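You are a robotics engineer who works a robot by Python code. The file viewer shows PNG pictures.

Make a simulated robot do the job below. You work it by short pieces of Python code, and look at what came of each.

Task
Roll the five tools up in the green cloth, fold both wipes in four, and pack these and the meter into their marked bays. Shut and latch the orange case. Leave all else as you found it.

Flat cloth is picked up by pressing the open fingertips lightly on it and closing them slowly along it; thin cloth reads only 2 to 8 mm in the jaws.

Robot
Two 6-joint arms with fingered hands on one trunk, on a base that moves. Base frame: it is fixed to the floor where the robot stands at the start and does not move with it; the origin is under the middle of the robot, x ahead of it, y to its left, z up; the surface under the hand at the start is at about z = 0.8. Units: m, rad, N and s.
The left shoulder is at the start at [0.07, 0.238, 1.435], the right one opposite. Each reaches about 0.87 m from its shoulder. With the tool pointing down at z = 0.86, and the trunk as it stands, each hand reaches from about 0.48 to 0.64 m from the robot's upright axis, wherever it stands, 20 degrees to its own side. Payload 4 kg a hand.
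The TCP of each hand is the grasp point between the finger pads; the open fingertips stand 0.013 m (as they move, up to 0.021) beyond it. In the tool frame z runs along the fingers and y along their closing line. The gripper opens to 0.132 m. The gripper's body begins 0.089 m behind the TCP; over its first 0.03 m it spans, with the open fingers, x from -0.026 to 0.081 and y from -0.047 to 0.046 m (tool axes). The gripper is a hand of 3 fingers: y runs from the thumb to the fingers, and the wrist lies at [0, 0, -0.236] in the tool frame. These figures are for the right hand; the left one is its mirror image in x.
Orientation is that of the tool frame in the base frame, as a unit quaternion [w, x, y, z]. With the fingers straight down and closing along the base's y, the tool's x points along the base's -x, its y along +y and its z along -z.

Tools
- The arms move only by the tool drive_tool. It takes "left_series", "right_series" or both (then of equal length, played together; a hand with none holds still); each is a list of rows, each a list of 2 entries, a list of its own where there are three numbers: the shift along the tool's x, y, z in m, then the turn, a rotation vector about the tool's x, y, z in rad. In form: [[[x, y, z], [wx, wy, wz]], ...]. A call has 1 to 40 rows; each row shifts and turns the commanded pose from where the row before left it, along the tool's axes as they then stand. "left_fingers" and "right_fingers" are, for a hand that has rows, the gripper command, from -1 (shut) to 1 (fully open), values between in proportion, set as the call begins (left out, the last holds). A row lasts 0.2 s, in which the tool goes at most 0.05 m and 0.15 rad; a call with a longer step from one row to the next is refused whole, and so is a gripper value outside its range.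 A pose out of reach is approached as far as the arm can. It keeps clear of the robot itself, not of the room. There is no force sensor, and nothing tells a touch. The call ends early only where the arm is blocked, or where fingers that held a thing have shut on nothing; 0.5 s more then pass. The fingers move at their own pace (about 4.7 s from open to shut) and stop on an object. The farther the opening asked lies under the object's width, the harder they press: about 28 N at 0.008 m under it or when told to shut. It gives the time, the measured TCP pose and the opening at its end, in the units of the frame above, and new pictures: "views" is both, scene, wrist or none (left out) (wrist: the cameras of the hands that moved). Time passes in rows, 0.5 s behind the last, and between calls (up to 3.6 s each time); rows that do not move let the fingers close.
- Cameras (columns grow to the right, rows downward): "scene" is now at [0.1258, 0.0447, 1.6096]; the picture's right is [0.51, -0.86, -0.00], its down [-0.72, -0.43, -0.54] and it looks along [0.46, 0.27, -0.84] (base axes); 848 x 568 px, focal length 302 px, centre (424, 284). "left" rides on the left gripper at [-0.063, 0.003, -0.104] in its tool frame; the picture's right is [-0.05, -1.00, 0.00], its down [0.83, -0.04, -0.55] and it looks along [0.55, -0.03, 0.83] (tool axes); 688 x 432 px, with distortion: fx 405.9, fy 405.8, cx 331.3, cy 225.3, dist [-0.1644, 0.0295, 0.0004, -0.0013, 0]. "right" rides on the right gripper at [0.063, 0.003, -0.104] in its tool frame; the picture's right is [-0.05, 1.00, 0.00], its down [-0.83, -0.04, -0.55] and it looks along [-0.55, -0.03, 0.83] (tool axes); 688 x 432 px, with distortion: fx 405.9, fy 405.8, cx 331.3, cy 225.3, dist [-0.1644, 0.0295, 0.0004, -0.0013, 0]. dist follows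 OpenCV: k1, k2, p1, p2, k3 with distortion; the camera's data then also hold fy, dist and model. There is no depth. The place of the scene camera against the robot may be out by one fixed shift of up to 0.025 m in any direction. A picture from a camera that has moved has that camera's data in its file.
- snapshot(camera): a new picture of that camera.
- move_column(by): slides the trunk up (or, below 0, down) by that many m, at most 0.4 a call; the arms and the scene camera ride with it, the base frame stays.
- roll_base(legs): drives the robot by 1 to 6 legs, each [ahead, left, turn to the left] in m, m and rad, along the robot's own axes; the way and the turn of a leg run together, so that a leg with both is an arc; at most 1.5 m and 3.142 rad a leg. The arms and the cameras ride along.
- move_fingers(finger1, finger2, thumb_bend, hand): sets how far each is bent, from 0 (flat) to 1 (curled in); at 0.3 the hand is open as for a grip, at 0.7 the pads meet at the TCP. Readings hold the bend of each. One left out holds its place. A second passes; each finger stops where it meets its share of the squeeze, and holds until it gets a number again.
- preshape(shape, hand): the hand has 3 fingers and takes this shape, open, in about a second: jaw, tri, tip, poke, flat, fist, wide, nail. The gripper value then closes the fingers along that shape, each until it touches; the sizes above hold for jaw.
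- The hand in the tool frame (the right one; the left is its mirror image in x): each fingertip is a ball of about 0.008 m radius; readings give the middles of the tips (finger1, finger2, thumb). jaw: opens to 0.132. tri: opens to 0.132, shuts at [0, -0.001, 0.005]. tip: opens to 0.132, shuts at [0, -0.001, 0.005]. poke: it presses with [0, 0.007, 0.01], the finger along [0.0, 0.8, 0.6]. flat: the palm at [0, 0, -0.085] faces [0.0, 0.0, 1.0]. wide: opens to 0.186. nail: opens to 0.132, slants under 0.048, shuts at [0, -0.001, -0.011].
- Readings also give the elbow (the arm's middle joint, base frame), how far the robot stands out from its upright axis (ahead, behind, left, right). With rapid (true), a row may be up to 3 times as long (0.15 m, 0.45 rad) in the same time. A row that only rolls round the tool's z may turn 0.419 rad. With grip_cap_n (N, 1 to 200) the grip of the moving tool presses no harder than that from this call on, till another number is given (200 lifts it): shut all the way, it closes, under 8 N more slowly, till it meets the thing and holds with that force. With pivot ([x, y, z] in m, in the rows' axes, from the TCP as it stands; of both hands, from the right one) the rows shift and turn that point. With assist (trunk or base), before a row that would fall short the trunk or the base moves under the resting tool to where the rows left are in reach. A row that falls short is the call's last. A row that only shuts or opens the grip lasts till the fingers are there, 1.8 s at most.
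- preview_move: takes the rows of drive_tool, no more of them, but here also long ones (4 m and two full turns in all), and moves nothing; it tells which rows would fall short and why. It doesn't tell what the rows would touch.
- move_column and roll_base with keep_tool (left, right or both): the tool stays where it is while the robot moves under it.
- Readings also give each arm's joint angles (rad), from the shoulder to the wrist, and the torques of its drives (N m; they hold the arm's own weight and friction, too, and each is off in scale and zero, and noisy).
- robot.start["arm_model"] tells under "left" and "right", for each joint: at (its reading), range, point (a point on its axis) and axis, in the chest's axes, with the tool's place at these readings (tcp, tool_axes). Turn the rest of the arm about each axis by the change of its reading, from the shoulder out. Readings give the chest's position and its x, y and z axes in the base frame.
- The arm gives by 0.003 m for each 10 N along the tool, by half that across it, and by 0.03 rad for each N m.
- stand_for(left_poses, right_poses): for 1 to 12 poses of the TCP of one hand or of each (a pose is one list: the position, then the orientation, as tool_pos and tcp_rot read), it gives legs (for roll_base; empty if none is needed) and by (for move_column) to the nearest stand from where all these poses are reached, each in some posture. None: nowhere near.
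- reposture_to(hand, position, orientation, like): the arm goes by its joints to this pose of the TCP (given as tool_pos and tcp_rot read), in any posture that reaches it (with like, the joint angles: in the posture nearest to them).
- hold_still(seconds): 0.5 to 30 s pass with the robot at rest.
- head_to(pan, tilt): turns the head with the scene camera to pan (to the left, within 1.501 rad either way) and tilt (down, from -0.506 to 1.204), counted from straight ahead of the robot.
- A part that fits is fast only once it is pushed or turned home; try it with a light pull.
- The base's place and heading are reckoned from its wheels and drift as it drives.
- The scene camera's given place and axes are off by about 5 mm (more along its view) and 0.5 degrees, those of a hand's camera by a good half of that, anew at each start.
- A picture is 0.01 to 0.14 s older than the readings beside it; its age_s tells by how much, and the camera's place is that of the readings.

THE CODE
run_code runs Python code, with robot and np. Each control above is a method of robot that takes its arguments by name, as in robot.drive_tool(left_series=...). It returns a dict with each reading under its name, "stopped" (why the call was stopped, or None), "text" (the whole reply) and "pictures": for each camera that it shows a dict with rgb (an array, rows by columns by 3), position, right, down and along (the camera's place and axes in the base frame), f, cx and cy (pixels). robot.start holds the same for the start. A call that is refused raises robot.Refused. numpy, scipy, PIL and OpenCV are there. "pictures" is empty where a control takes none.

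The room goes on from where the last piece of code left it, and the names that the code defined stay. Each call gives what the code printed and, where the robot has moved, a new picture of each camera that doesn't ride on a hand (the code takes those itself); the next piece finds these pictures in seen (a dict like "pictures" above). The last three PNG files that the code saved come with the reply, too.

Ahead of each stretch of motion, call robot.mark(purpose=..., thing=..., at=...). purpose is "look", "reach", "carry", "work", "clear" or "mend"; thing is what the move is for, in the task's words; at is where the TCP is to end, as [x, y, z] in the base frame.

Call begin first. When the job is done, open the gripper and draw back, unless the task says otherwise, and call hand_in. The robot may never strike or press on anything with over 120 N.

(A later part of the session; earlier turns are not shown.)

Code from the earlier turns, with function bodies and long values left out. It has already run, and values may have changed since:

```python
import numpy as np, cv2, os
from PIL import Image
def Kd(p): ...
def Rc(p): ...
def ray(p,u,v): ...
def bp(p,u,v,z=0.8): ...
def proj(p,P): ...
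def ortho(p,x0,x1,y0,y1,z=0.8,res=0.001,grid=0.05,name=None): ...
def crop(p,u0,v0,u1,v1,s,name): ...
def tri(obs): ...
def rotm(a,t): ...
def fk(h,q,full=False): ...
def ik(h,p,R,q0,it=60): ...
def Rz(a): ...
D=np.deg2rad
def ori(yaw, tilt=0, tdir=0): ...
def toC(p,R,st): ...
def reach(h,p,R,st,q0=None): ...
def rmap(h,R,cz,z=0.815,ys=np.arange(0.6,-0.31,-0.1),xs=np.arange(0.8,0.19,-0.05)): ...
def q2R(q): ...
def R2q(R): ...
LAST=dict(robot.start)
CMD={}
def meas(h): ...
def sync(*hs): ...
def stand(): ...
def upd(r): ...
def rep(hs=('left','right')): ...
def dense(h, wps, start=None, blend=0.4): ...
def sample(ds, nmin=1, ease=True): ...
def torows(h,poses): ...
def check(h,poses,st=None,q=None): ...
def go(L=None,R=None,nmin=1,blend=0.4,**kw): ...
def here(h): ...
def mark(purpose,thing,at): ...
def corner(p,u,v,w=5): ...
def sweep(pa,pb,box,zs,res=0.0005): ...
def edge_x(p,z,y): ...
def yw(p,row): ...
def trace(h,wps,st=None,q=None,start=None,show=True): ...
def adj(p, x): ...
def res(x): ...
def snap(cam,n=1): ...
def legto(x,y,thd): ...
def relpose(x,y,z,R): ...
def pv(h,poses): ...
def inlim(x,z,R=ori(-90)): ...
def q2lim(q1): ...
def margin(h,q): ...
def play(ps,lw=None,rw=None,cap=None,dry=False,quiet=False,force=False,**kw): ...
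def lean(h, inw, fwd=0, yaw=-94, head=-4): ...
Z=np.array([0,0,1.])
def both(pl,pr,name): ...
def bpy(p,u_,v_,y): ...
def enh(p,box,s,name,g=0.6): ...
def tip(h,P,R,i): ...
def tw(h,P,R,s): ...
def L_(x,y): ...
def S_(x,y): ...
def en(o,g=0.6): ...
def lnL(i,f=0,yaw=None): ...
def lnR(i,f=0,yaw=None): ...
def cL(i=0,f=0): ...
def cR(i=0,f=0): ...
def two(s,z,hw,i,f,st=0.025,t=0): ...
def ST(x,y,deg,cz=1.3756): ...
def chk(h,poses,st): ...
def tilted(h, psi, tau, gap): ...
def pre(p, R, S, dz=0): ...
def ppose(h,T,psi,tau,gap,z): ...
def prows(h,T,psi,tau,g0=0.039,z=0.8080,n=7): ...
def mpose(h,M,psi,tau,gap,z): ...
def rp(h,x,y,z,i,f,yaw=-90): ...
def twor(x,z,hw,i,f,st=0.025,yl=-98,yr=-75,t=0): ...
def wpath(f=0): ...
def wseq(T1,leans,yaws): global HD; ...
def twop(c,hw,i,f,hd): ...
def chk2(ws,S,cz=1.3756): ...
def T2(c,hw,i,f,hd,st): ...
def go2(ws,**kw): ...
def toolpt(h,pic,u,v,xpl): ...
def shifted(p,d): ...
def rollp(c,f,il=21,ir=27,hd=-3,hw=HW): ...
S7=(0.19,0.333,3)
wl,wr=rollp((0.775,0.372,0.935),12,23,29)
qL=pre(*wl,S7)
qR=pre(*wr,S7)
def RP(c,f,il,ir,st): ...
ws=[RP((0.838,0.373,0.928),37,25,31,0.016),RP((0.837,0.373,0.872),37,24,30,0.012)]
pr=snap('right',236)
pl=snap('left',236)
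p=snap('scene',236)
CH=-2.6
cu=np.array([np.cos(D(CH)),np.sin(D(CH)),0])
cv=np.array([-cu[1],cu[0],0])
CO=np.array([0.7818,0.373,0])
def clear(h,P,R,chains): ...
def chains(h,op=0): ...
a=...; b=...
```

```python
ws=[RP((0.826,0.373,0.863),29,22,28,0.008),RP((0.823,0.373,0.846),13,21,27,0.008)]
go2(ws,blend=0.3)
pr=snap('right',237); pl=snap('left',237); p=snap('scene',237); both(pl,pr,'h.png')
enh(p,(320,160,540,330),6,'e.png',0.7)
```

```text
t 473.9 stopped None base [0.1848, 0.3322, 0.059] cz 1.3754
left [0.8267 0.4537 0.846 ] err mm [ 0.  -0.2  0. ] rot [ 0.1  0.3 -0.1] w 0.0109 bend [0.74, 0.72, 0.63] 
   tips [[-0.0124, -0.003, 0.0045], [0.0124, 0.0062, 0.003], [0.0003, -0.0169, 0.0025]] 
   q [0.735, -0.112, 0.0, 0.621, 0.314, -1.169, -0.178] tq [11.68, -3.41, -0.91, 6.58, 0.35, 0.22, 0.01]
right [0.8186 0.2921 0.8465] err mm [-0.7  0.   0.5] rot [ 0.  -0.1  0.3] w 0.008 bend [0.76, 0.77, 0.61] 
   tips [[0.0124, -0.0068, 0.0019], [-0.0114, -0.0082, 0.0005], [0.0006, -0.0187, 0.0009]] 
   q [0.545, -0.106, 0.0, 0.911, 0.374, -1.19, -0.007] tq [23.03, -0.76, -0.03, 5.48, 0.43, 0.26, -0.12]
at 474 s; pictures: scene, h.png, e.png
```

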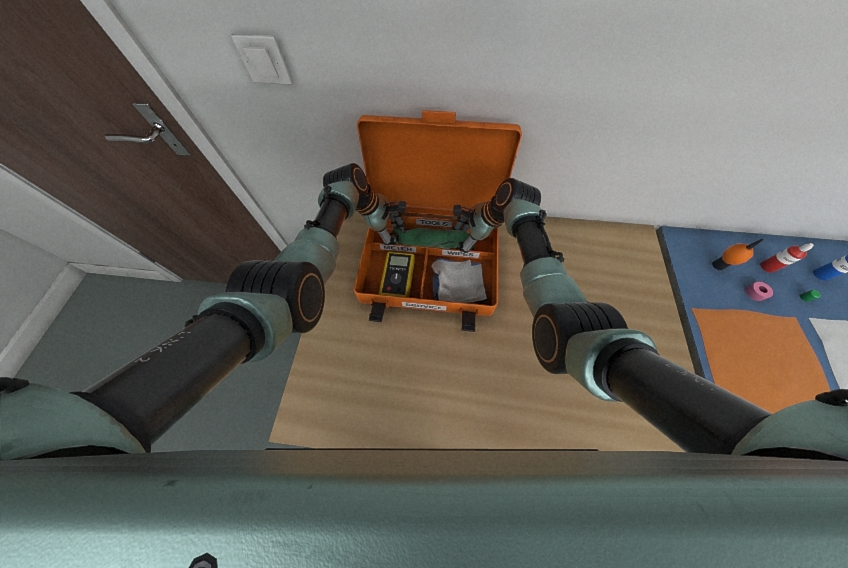

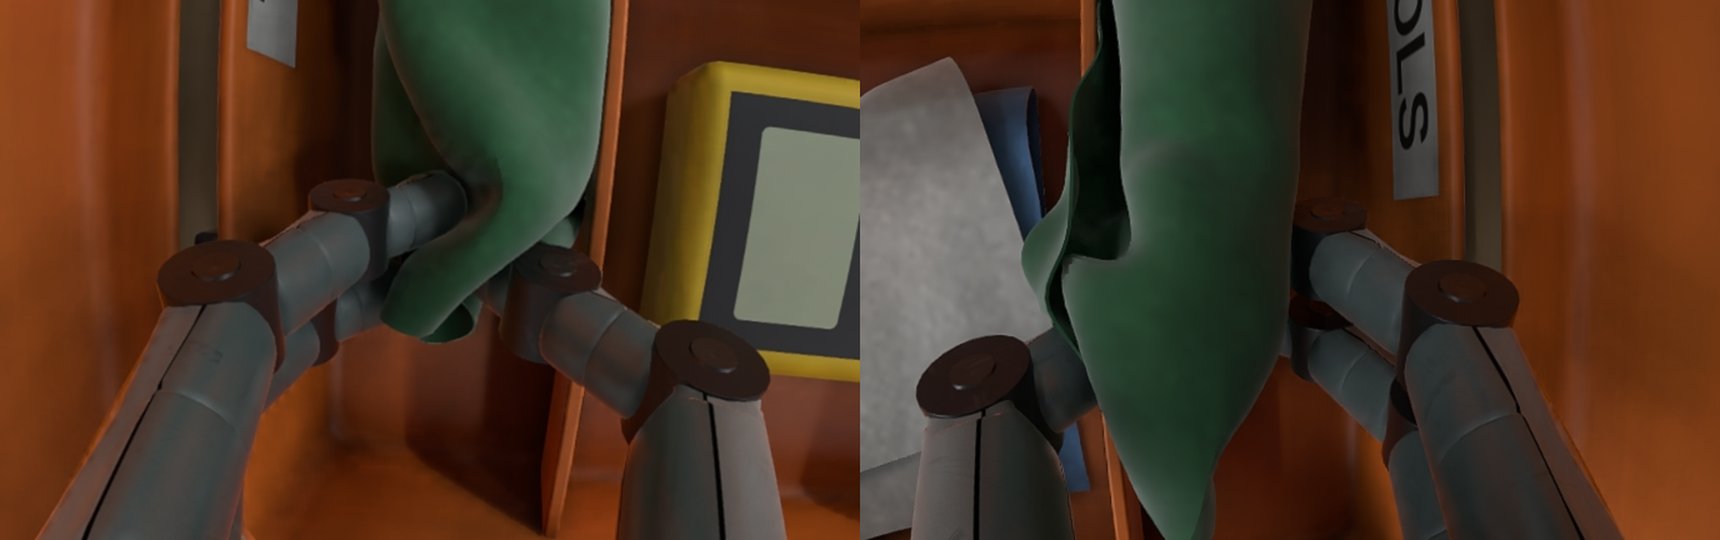

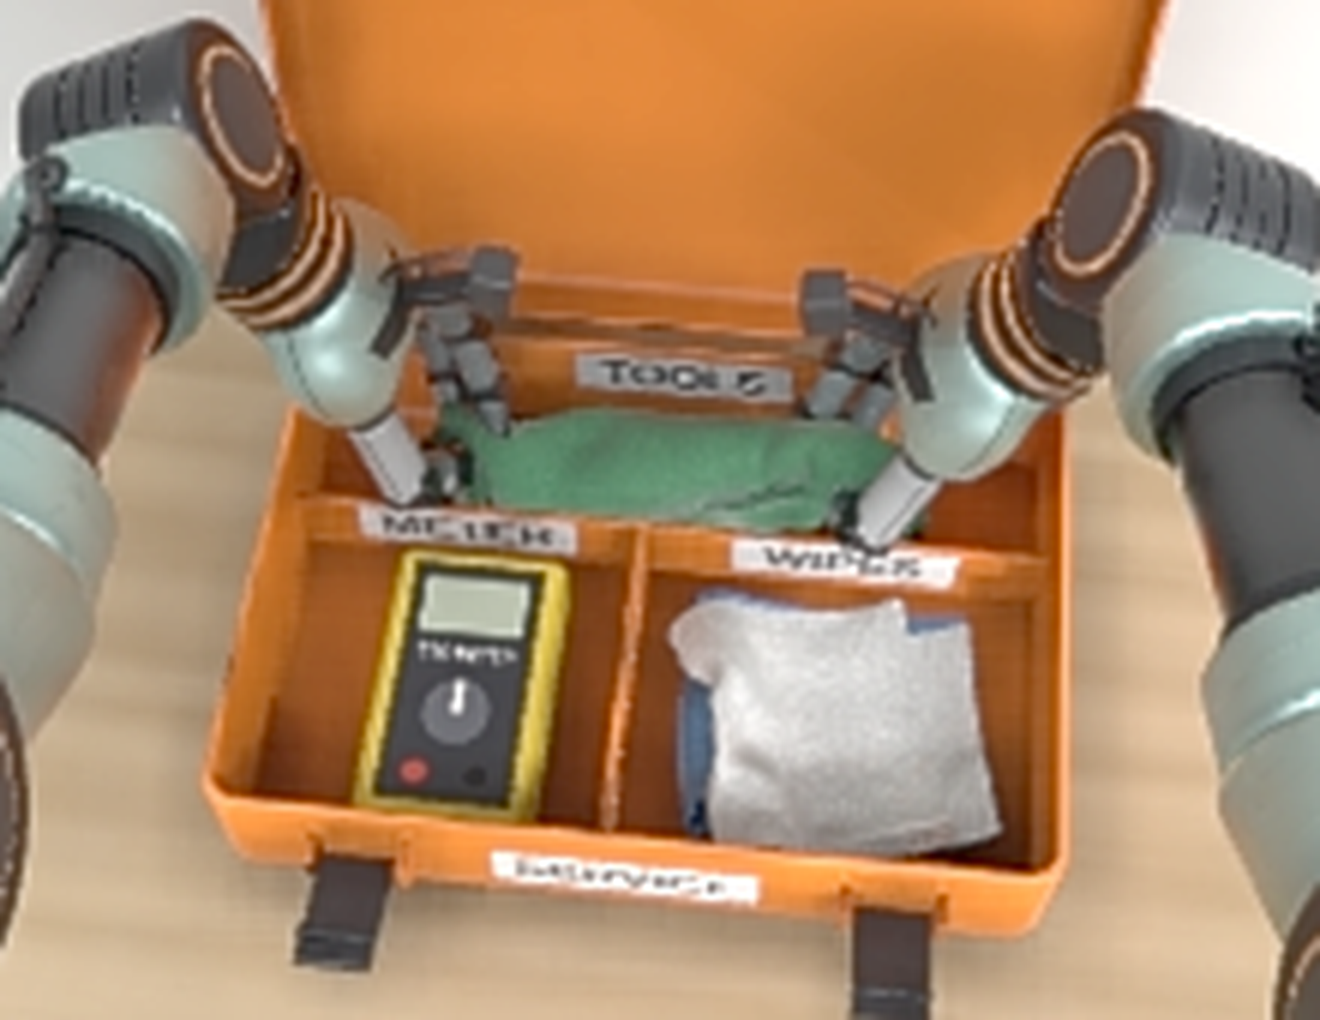

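```python
def sym(h,w):
    sg=1 if h=='left' else -1; t=w/2+0.008
    th=np.array([[0,-t-.001,0.003,.008],[0,-(0.0285+(t-0.016)*0.77),-0.016,.0095],[0,-(0.05+(t-0.016)*0.33),-0.045,.011]])
    fo=np.array([[sg*.012,t,0.005,.008],[sg*.012,0.014+(t+0.003)*0.87,-0.014,.0095],[sg*.012,0.031+(t+0.003)*0.58,-0.045,.011]])
    return [th,fo]
for x,z,f in [(0.823,0.851,15),(0.821,0.853,15),(0.822,0.855,17)]:
    a,b=rollp((x,0.373,z),f,21,27,CH); print(x,z,f,clear('right',*b,sym('right',0.026)),clear('left',*a,sym('left',0.024)))
a,b=rollp((0.822,0.373,0.853),15,21,25,CH)
e=b[0]-cv*0.04
mark('clear','green cloth roll',e)
go(R=[(b[0],b[1],0.003)],rw=0.026,nmin=5)
pr=snap('right',238); Image.fromarray(pr['rgb']).resize((1376,864),Image.LANCZOS).save('h.png')
```

```text
0.823 0.851 15 [(2, 49), (56, -5)] [(3, 48), (55, -3)]
0.821 0.853 15 [(3, 51), (54, -2)] [(4, 50), (53, -1)]
0.822 0.855 17 [(4, 50), (55, -2)] [(5, 49), (54, 0)]
t 475.7 stopped None base [0.1847, 0.3322, 0.059] cz 1.3754
right [0.8156 0.2917 0.8527] err mm [-2.7 -0.4 -0.3] rot [-0.   0.1  0.2] w 0.0243 bend [0.62, 0.64, 0.63] 
   tips [[0.0117, 0.0214, 0.0044], [-0.0113, 0.0185, 0.0045], [0.0001, -0.0224, 0.0051]] 
   q [0.503, -0.127, 0.0, 0.998, 0.304, -1.204, 0.021] tq [25.75, -1.35, -0.08, 7.18, 0.22, 1.31, -0.07]
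at 476 s; pictures: scene, h.png
```

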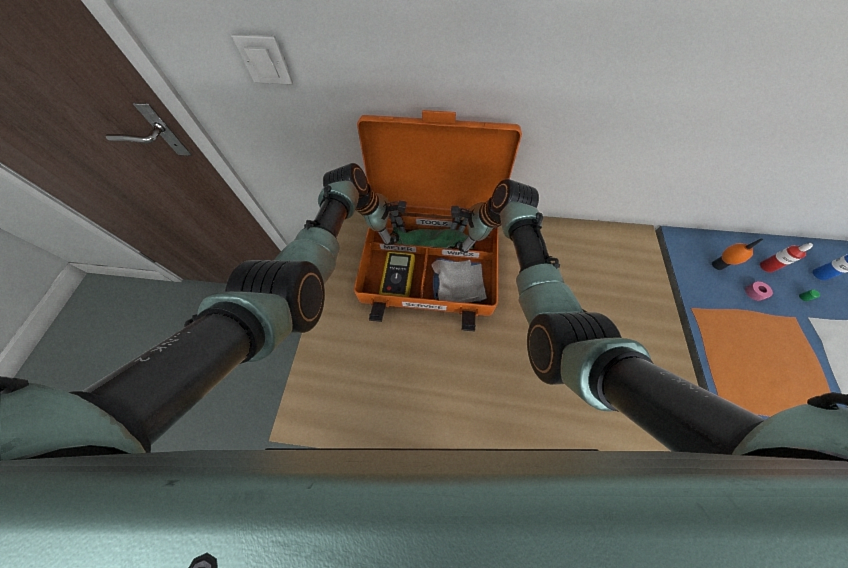

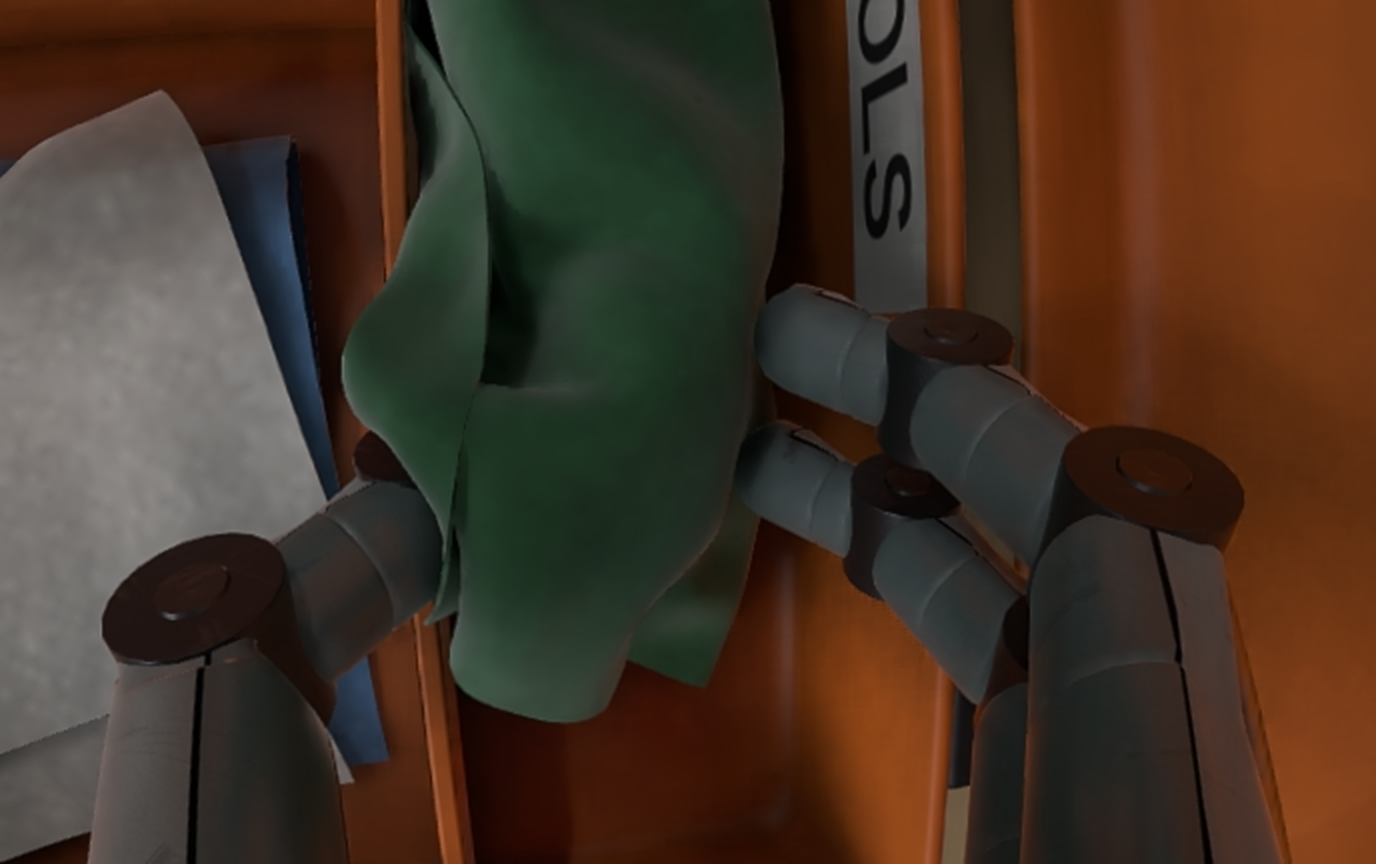

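```python
a,b=rollp((0.8185,0.373,0.856),16,21,24,CH)
e=b[0]-cv*0.053
go(R=[(b[0]-cv*0.005,b[1],0.006),(e,b[1],0.012)])
pr=snap('right',239); pl=snap('left',239); p=snap('scene',239); both(pl,pr,'h.png')
enh(p,(320,160,540,330),6,'e.png',0.7)
```

```text
t 477.9 stopped None base [0.1849, 0.3322, 0.059] cz 1.3754
right [0.8124 0.2388 0.8566] err mm [-0.  -0.3  0.6] rot [ 0.3 -0.1 -0. ] w 0.0256 bend [0.62, 0.62, 0.63] 
   tips [[0.012, 0.0216, 0.0047], [-0.0119, 0.0198, 0.0053], [0.0001, -0.0224, 0.0051]] 
   q [0.442, -0.033, 0.0, 1.121, 0.377, -1.253, -0.007] tq [21.01, -0.66, 0.02, 5.52, 0.29, 0.22, 0.0]
at 478 s; pictures: scene, h.png, e.png
```

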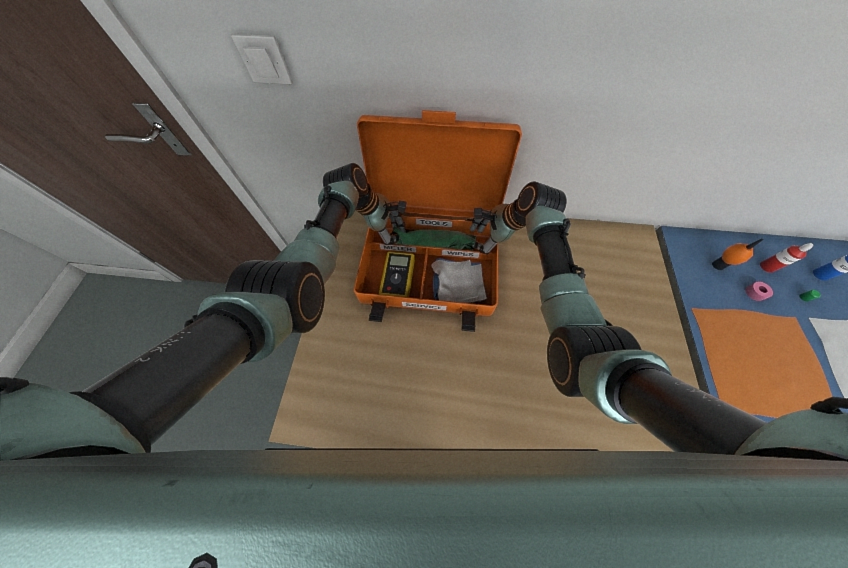

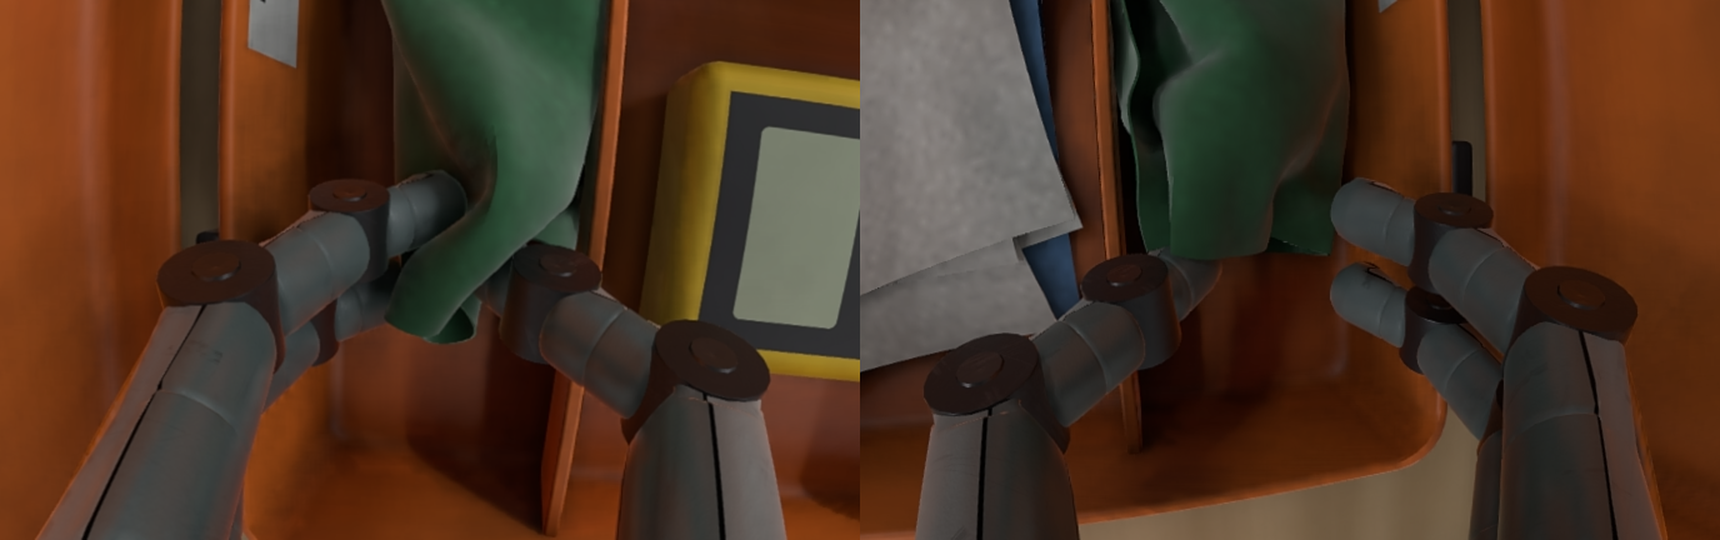

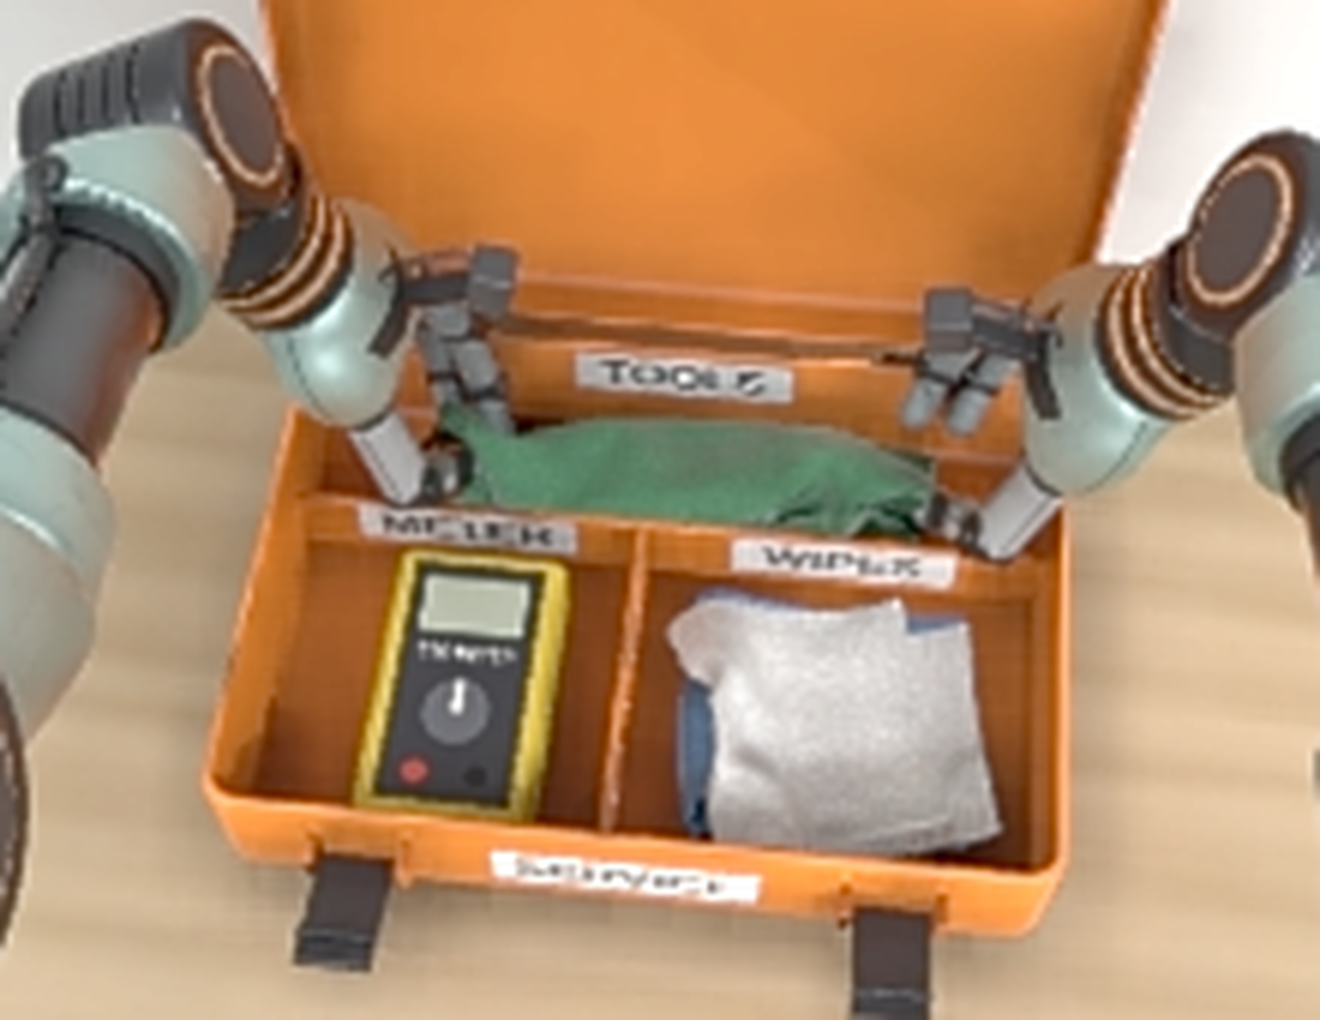

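```python
a,b=rollp((0.8185,0.373,0.855),16,21,24,CH)
mark('clear','green cloth roll',a[0]+cv*0.04+Z*0.07)
go(L=[(a[0],a[1],0.003)],lw=0.027,nmin=5,quiet=True)
eR=CMD['right'][0]
go(L=[(a[0]+cv*0.033+Z*0.004,a[1],0.012),(a[0]+cv*0.05+Z*0.075-cu*0.015,a[1],0.025)],R=[(eR-cv*0.005+Z*0.012,b[1],0.012),(eR-cv*0.01+Z*0.075-cu*0.015,b[1],0.025)])
pr=snap('right',240); pl=snap('left',240); p=snap('scene',240); both(pl,pr,'h.png')
enh(p,(320,100,540,340),5,'e.png',0.7)
```

```text
t 481.3 stopped None base [0.1848, 0.3322, 0.059] cz 1.3754
left [0.8083 0.5046 0.9304] err mm [-1.2  0.1  0.4] rot [ 0.1 -0.  -0. ] w 0.0269 bend [0.62, 0.62, 0.62] 
   tips [[-0.012, 0.0206, 0.005], [0.0112, 0.0212, 0.0046], [-0.0002, -0.022, 0.0041]] 
   q [0.552, -0.028, 0.0, 1.197, 0.365, -1.508, -0.126] tq [11.01, -1.38, -0.91, 6.22, 0.41, 0.42, -0.02]
right [0.7966 0.2295 0.9318] err mm [-0.4 -0.3  0.8] rot [ 0.3 -0.1 -0. ] w 0.0256 bend [0.62, 0.62, 0.63] 
   tips [[0.012, 0.0216, 0.0047], [-0.0119, 0.0198, 0.0053], [0.0001, -0.0224, 0.0051]] 
   q [0.391, -0.019, 0.0, 1.433, 0.372, -1.499, 0.086] tq [19.1, 0.12, -0.03, 5.57, 0.33, 0.26, -0.07]
at 481 s; pictures: scene, h.png, e.png
```

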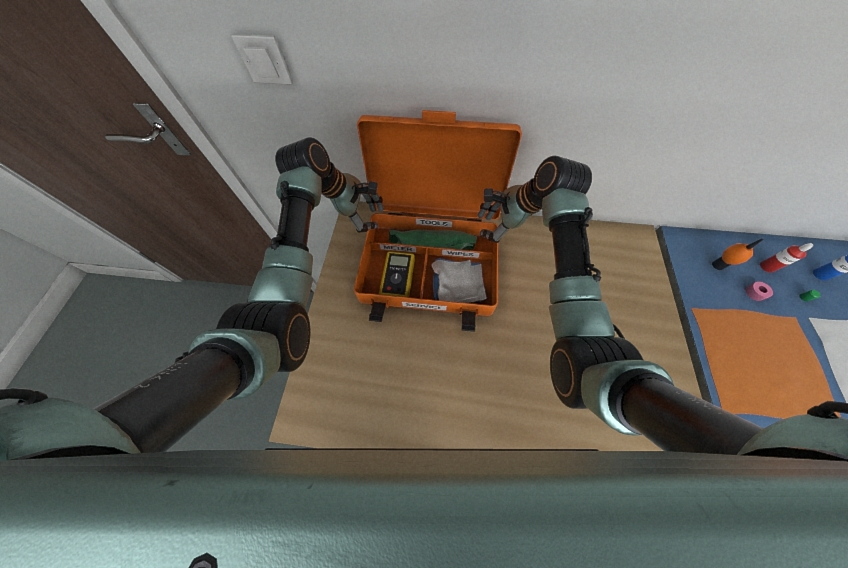

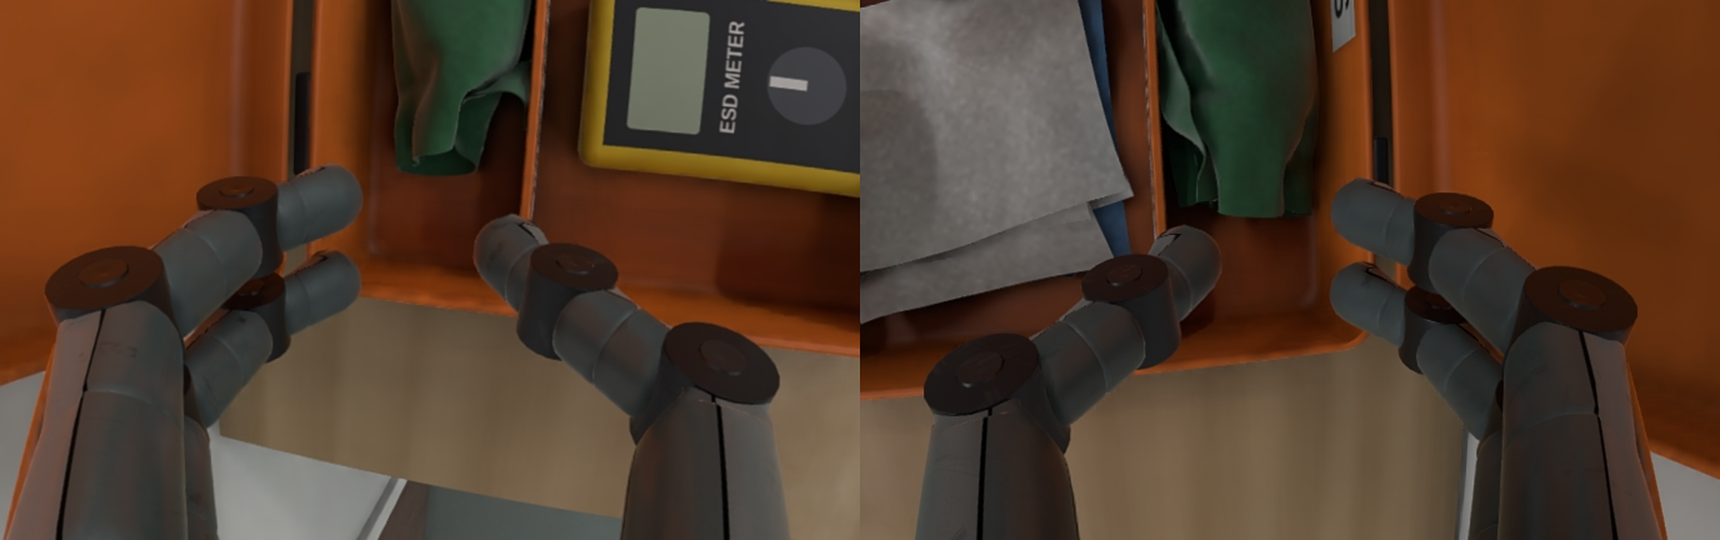

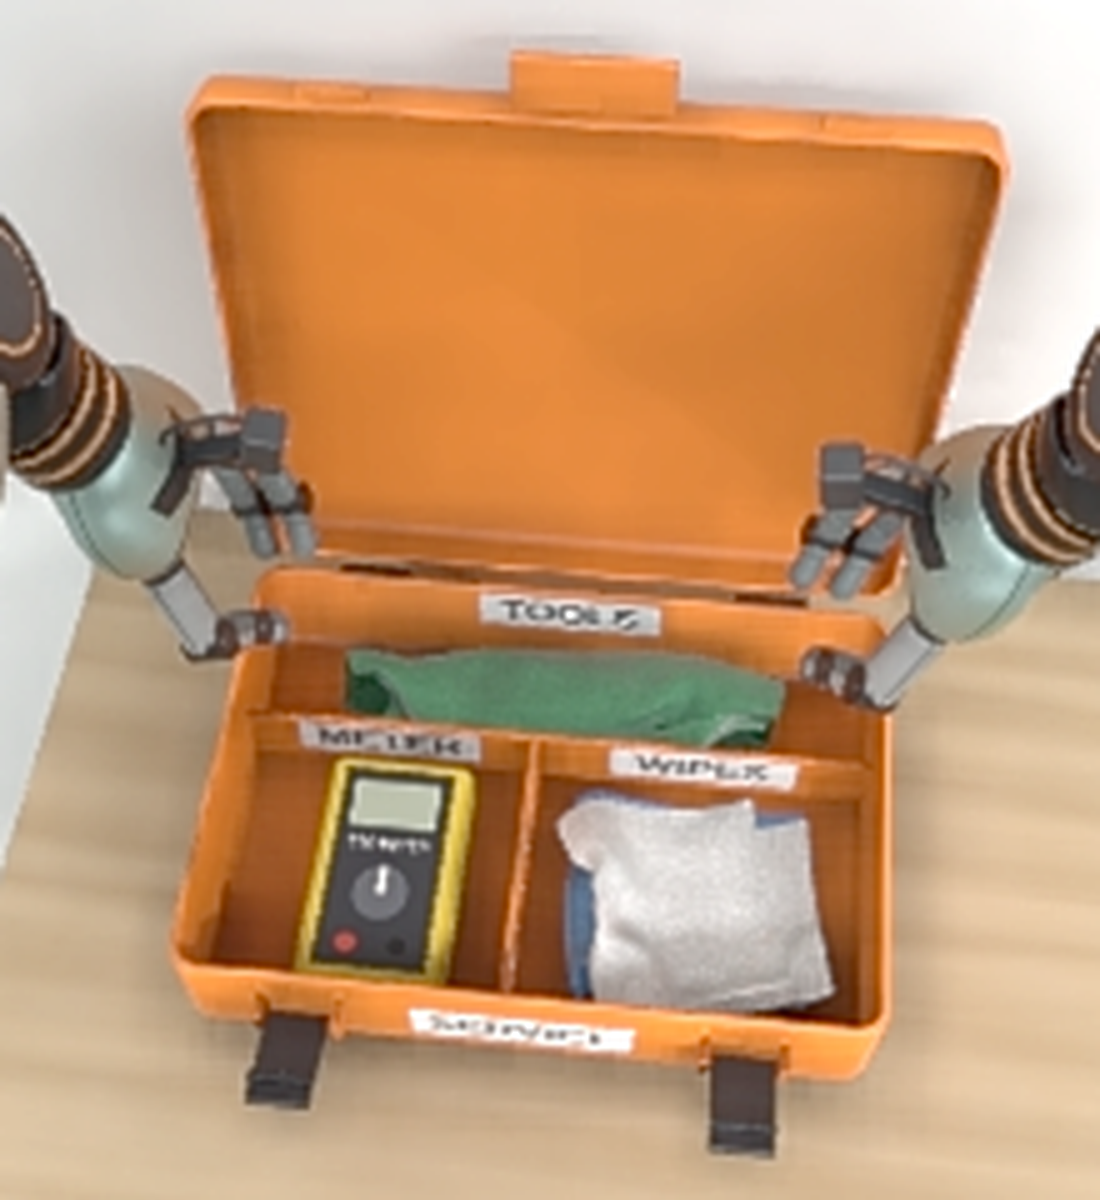

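```python
bx=LAST['robot x, y, heading']; print(bx, p['position'])
enh(p,(400,100,480,135),16,'e.png',0.8)
# scene offset from known points (hand cameras): case rim corners
for nm,(u_,v_) in dict(FL=(172,958),FR=(886,1022),BL=(262,570),BR=(882,622),hingeL=(375,570),hingeR=(770,599)).items():
    print(nm,bp(p,320+u_/5,100+v_/5,0.868).round(4))
print('hinge L hand',bp(pl,303/1.25,75/1.25,0.868).round(4),bp(pl,303/1.25,170/1.25,0.868).round(4),'R',bp(pr,(1381-860)/1.25,138/1.25,0.868).round(4))
print('rim L',bp(pl,314/1.25,20/1.25,0.868).round(4),'side',bp(pl,400/1.25,302/1.25,0.868).round(4),bp(pl,850/1.25,355/1.25,0.868).round(4),'rim R',bp(pr,(1368-860)/1.25,60/1.25,0.868).round(4),'side',bp(pr,(1300-860)/1.25,355/1.25,0.868).round(4),bp(pr,(880-860)/1.25,398/1.25,0.868).round(4))
ps=shifted(p,[0.002,0.009,0])
for nm,(u_,v_) in dict(rimTL=(215,98),rimTR=(985,150),rimTM=(595,122),backTL=(215,76),backTR=(985,122),tabL=(512,52),tabR=(680,60),tabbaseL=(512,105)).items():
    o=ps['position']; d=ray(ps,320+u_/5,100+v_/5)
    print(nm,[ (o+d*(x-o[0])/d[0]).round(3).tolist() for x in (0.87,0.89,0.91)])
print('wall base',bp(ps,600,220,0.80).round(3),bp(ps,345,204,0.80).round(3))
```

```text
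[0.1848, 0.3322, 0.059] [0.3137 0.3404 1.5419]
FL [0.6211 0.5309 0.868 ]
FR [0.608 0.181 0.868]
BL [0.8648 0.5198 0.868 ]
BR [0.8492 0.1716 0.868 ]
hingeL [0.8686 0.456  0.868 ]
hingeR [0.8614 0.2334 0.868 ]
hinge L hand [0.8689 0.4485 0.868 ] [0.8697 0.4842 0.868 ] R [0.8597 0.266  0.868 ]
rim L [0.8642 0.4284 0.868 ] side [0.831  0.5335 0.868 ] [0.6672 0.542  0.868 ] rim R [0.8569 0.2959 0.868 ] side [0.8199 0.1862 0.868 ] [0.6668 0.194  0.868 ]
rimTL [[0.87, 0.504, 1.152], [0.89, 0.51, 1.138], [0.91, 0.516, 1.124]]
rimTR [[0.87, 0.197, 1.143], [0.89, 0.192, 1.128], [0.91, 0.186, 1.114]]
rimTM [[0.87, 0.353, 1.148], [0.89, 0.353, 1.134], [0.91, 0.353, 1.12]]
backTL [[0.87, 0.503, 1.161], [0.89, 0.508, 1.148], [0.91, 0.514, 1.134]]
backTR [[0.87, 0.201, 1.155], [0.89, 0.195, 1.141], [0.91, 0.19, 1.127]]
tabL [[0.87, 0.386, 1.176], [0.89, 0.387, 1.163], [0.91, 0.389, 1.149]]
tabR [[0.87, 0.322, 1.175], [0.89, 0.321, 1.162], [0.91, 0.32, 1.149]]
tabbaseL [[0.87, 0.386, 1.154], [0.89, 0.387, 1.14], [0.91, 0.389, 1.126]]
wall base [ 0.941 -0.156  0.8  ] [0.957 0.639 0.8  ]
at 481 s; pictures: e.png
```

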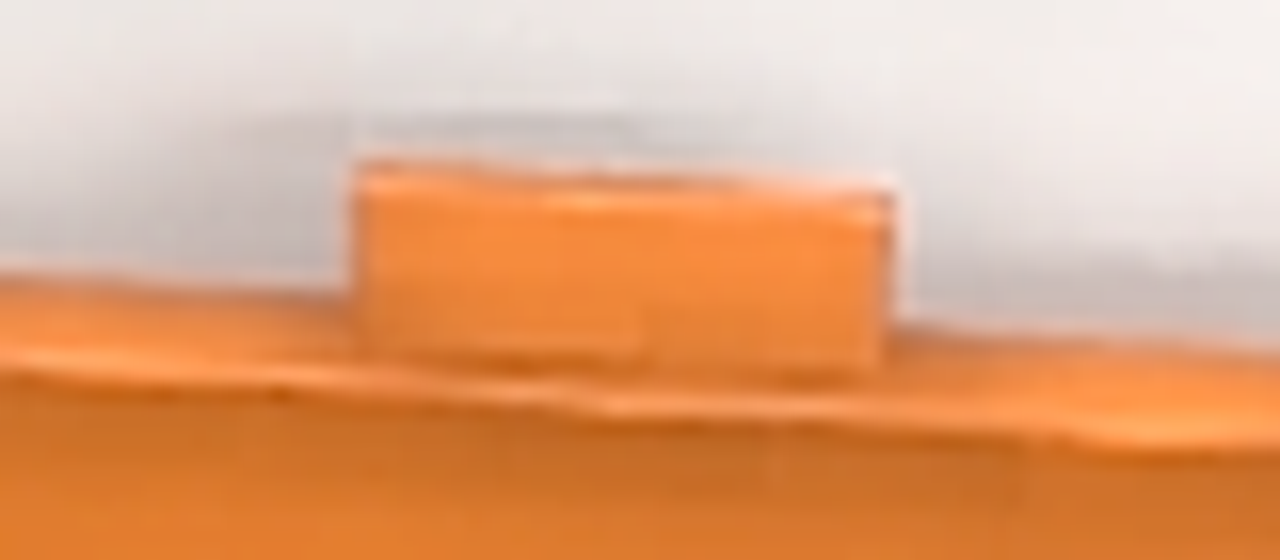

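```python
HO=np.array([0.8645,0.359,0.868])   # hinge point at the case's middle
def lidp(th,r,t,s=0):
    th=D(th); return HO+cu*(-r*np.cos(th)+t*np.sin(th))+Z*(r*np.sin(th)+t*np.cos(th))+cv*s
st=stand()
for h,s in (('right',-0.012),('left',0.012)):
  for i in (25,35,45,55):
    seq=[(lidp(th,0.268,0.009,s),lean(h,i,f,CH-90,CH)) for th,f in [(100,45),(90,25),(70,32),(45,42),(20,52),(0,58)]]
    print(h,i,chk(h,seq,st))
```

```text
right 25 ([(0.0, -0.04), (0.0, -0.0), (0.079, -0.21), (0.328, -0.23), (0.203, -0.23), (0.088, -0.23)], array([-0.61, -0.4 ,  0.  ,  1.81,  0.72, -0.5 , -1.24]))
right 35 ([(0.0, 0.06), (0.0, 0.08), (0.0, -0.19), (0.137, -0.23), (0.11, -0.23), (0.022, -0.23)], array([-0.54, -0.4 ,  0.  ,  1.78,  0.87, -0.64, -1.21]))
right 45 ([(0.0, 0.16), (0.0, 0.16), (0.0, -0.05), (0.022, -0.23), (0.017, -0.23), (0.0, -0.13)], array([-0.46, -0.3 ,  0.  ,  1.73,  1.05, -0.77, -1.2 ]))
right 55 ([(0.0, 0.23), (0.0, 0.23), (0.0, 0.07), (0.0, -0.07), (0.0, -0.08), (0.0, -0.01)], array([-0.37, -0.18,  0.  ,  1.64,  1.23, -0.9 , -1.24]))
left 25 ([(0.0, -0.01), (0.0, 0.02), (0.016, -0.18), (0.121, -0.23), (0.068, -0.23), (0.0, -0.18)], array([-0.52, -0.36,  0.  ,  1.84,  0.78, -0.69, -1.11]))
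left 35 ([(0.0, 0.09), (0.0, 0.1), (0.0, -0.06), (0.0, -0.23), (0.0, -0.16), (0.0, -0.04)], array([-0.44, -0.21,  0.  ,  1.78,  0.97, -0.82, -1.12]))
left 45 ([(0.0, 0.17), (0.0, 0.17), (0.0, 0.06), (0.0, -0.03), (0.0, 0.02), (0.0, 0.08)], array([-0.35, -0.1 ,  0.  ,  1.69,  1.17, -0.95, -1.16]))
left 55 ([(0.0, 0.24), (0.0, 0.24), (0.0, 0.15), (0.0, 0.1), (0.0, 0.14), (0.0, 0.16)], array([-0.24, -0.02,  0.  ,  1.55,  1.33, -1.09, -1.23]))
at 481 s; pictures: none, as the robot has not moved
```

```python
def LL(i,f): return lean('left',i,f,CH-90,CH)
def RR(i,f): return lean('right',i,f,CH-90,CH)
pg=lidp(100.6,0.305,-0.035,0.03); print(pg)
mark('reach','case lid',lidp(100.6,0.268,0.009,0.012))
Lw=[((0.80,0.475,1.06),LL(42,33),0.035),((0.835,0.41,1.165),LL(53,43),0.035),(pg,LL(55,45),0.02)]
Rw_=[((0.70,0.12,0.935),RR(30,10),0.03)]
go(L=Lw,R=Rw_,lw=0.04)
pl=snap('left',241); p=snap('scene',241)
Image.fromarray(pl['rgb']).resize((1376,864),Image.LANCZOS).save('h.png')
enh(p,(340,60,540,200),6,'e.png',0.8)
```

```text
[0.88754097 0.38798463 1.17423358]
t 484.2 stopped None base [0.1848, 0.3322, 0.059] cz 1.3754
left [0.8863 0.3868 1.1752] err mm [-1.2 -1.2  1. ] rot [ 0.  -0.  -0.1] w 0.04 bend [0.58, 0.58, 0.58] 
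   tips [[-0.0118, 0.0277, 0.0055], [0.0122, 0.0289, 0.005], [-0.0006, -0.0291, 0.0042]] 
   q [0.819, -0.047, 0.0, 1.15, 1.0, -1.417, -0.368] tq [12.94, -2.36, -0.83, 6.05, 0.61, 0.68, -0.02]
right [0.7001 0.1194 0.9354] err mm [ 0.1 -0.6  0.4] rot [ 0.1 -0.2  0.1] w 0.0256 bend [0.62, 0.62, 0.63] 
   tips [[0.012, 0.0216, 0.0047], [-0.0119, 0.0198, 0.0053], [0.0001, -0.0224, 0.0051]] 
   q [0.134, 0.396, 0.0, 1.698, 0.897, -1.559, 0.168] tq [14.99, 3.58, 0.12, 4.75, 0.33, 0.12, -0.09]
at 484 s; pictures: scene, h.png, e.png
```

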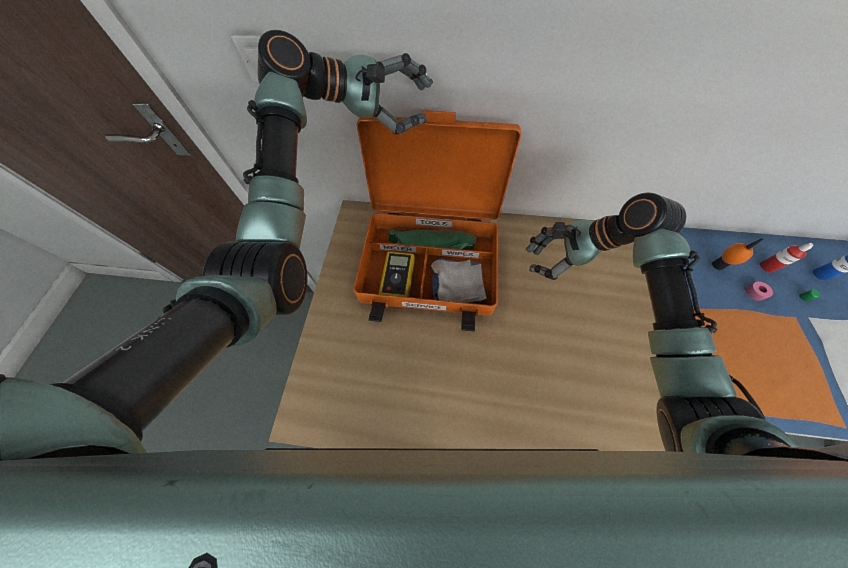

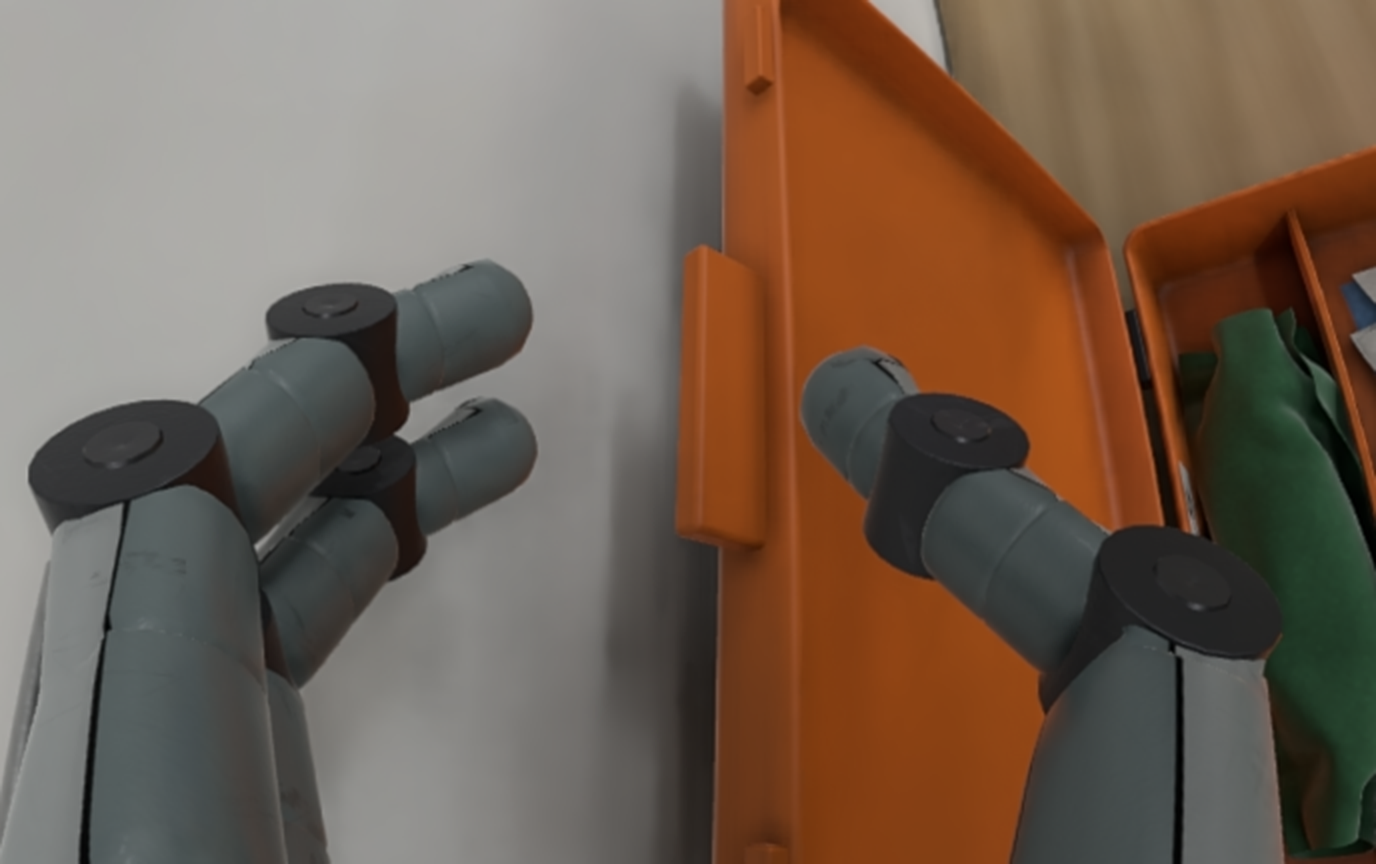

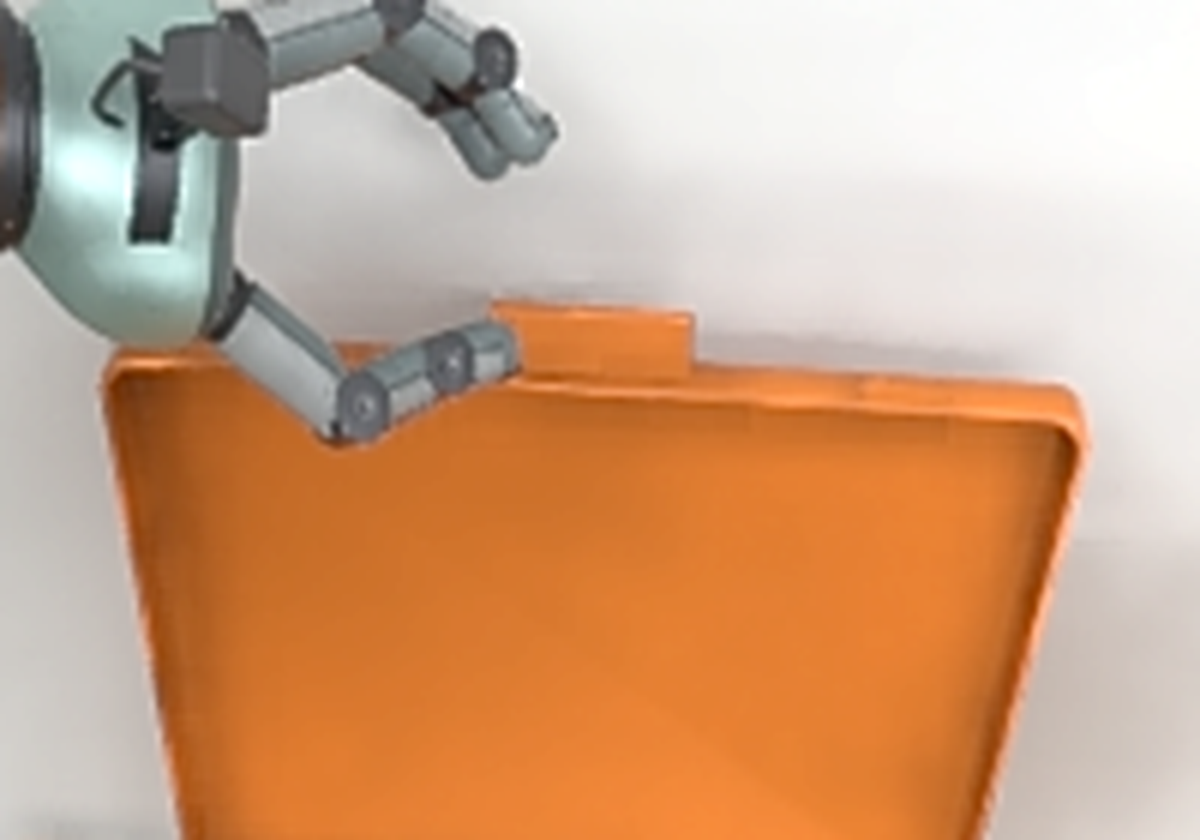

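```python
P,R=meas('left'); tips=[P+R@np.array(t) for t in LAST['left_fingertips']]
ps=shifted(p,[0.002,0.009,0])
print([((proj(ps,t)-[340,60])*6+2.5).round(0) for t in tips])
S=lambda u,v:(ps,340+(u-2.5)/6,60+(v-2.5)/6); H=lambda u,v:(pl,(u-.5)/2,(v-.5)/2)
def lidc(P):
    d=P-HO; a=-d@cu; return 'xyz',P.round(4),'rad',round(float(np.hypot(a,d[2])),4),'ang',round(float(np.degrees(np.arctan2(d[2],a))),2),'s',round(float(d@cv),4)
for nm,o in dict(tabTFR=[H(706,246),S(695,320)],tabTBR=[H(685,254),S(695,313)],tabBaseR=[H(757,275),S(691,378)],tabTFL=[H(697,522),S(492,307)],tabTBL=[H(676,530),S(492,300)]).items():
    Q,e=tri(o); print(nm,lidc(Q),e)
# lines parallel to the hinge: intersect the two viewing planes
def line(h,s):
    A=[];b=[]
    for pic,u,v in (h,s):
        n=np.cross(ray(pic,u,v),cv); n/=np.linalg.norm(n); A.append(n); b.append(n@pic['position'])
    A.append(cv); b.append(cv@HO); return np.linalg.solve(np.array(A),np.array(b))
print('rim',lidc(line(H(798,600),S(720,399)))); print('back',lidc(line(H(718,600),S(720,362))))
print('wall edge from hand cam',bp(pl,474,37,0.80).round(3),bp(pl,468,0,0.80).round(3))
enh(pl,(300,0,480,300),5,'h.png',0.7)
```

```text
[array([536., 172.]), array([496., 183.]), array([501., 377.])]
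tabTFR ('xyz', array([0.9112, 0.3219, 1.1402]), 'rad', 0.2764, 'ang', 100.06, 's', -0.0349) [array([-9.7, -5. ]), array([-1.1,  2.6])]
tabTBR ('xyz', array([0.9172, 0.3215, 1.1396]), 'rad', 0.277, 'ang', 101.31, 's', -0.0351) [array([-8. , -3.9]), array([-0.9,  2.1])]
tabBaseR ('xyz', array([0.9093, 0.3214, 1.1213]), 'rad', 0.2575, 'ang', 100.39, 's', -0.0355) [array([-7.1, -4.3]), array([-1.1,  1.9])]
tabTFL ('xyz', array([0.9077, 0.3915, 1.1469]), 'rad', 0.282, 'ang', 98.5, 's', 0.0344) [array([-6.7, -5.3]), array([-1. ,  1.4])]
tabTBL ('xyz', array([0.914 , 0.3917, 1.1455]), 'rad', 0.2816, 'ang', 99.81, 's', 0.0349) [array([-6. , -4.5]), array([-0.8,  1.3])]
rim ('xyz', array([0.8899, 0.3578, 1.1335]), 'rad', 0.2667, 'ang', 95.48, 's', 0.0)
back ('xyz', array([0.9073, 0.3571, 1.135 ]), 'rad', 0.2704, 'ang', 99.12, 's', 0.0)
wall edge from hand cam [ 0.936 -0.044  0.8  ] [ 0.929 -0.127  0.8  ]
at 484 s; pictures: h.png
```

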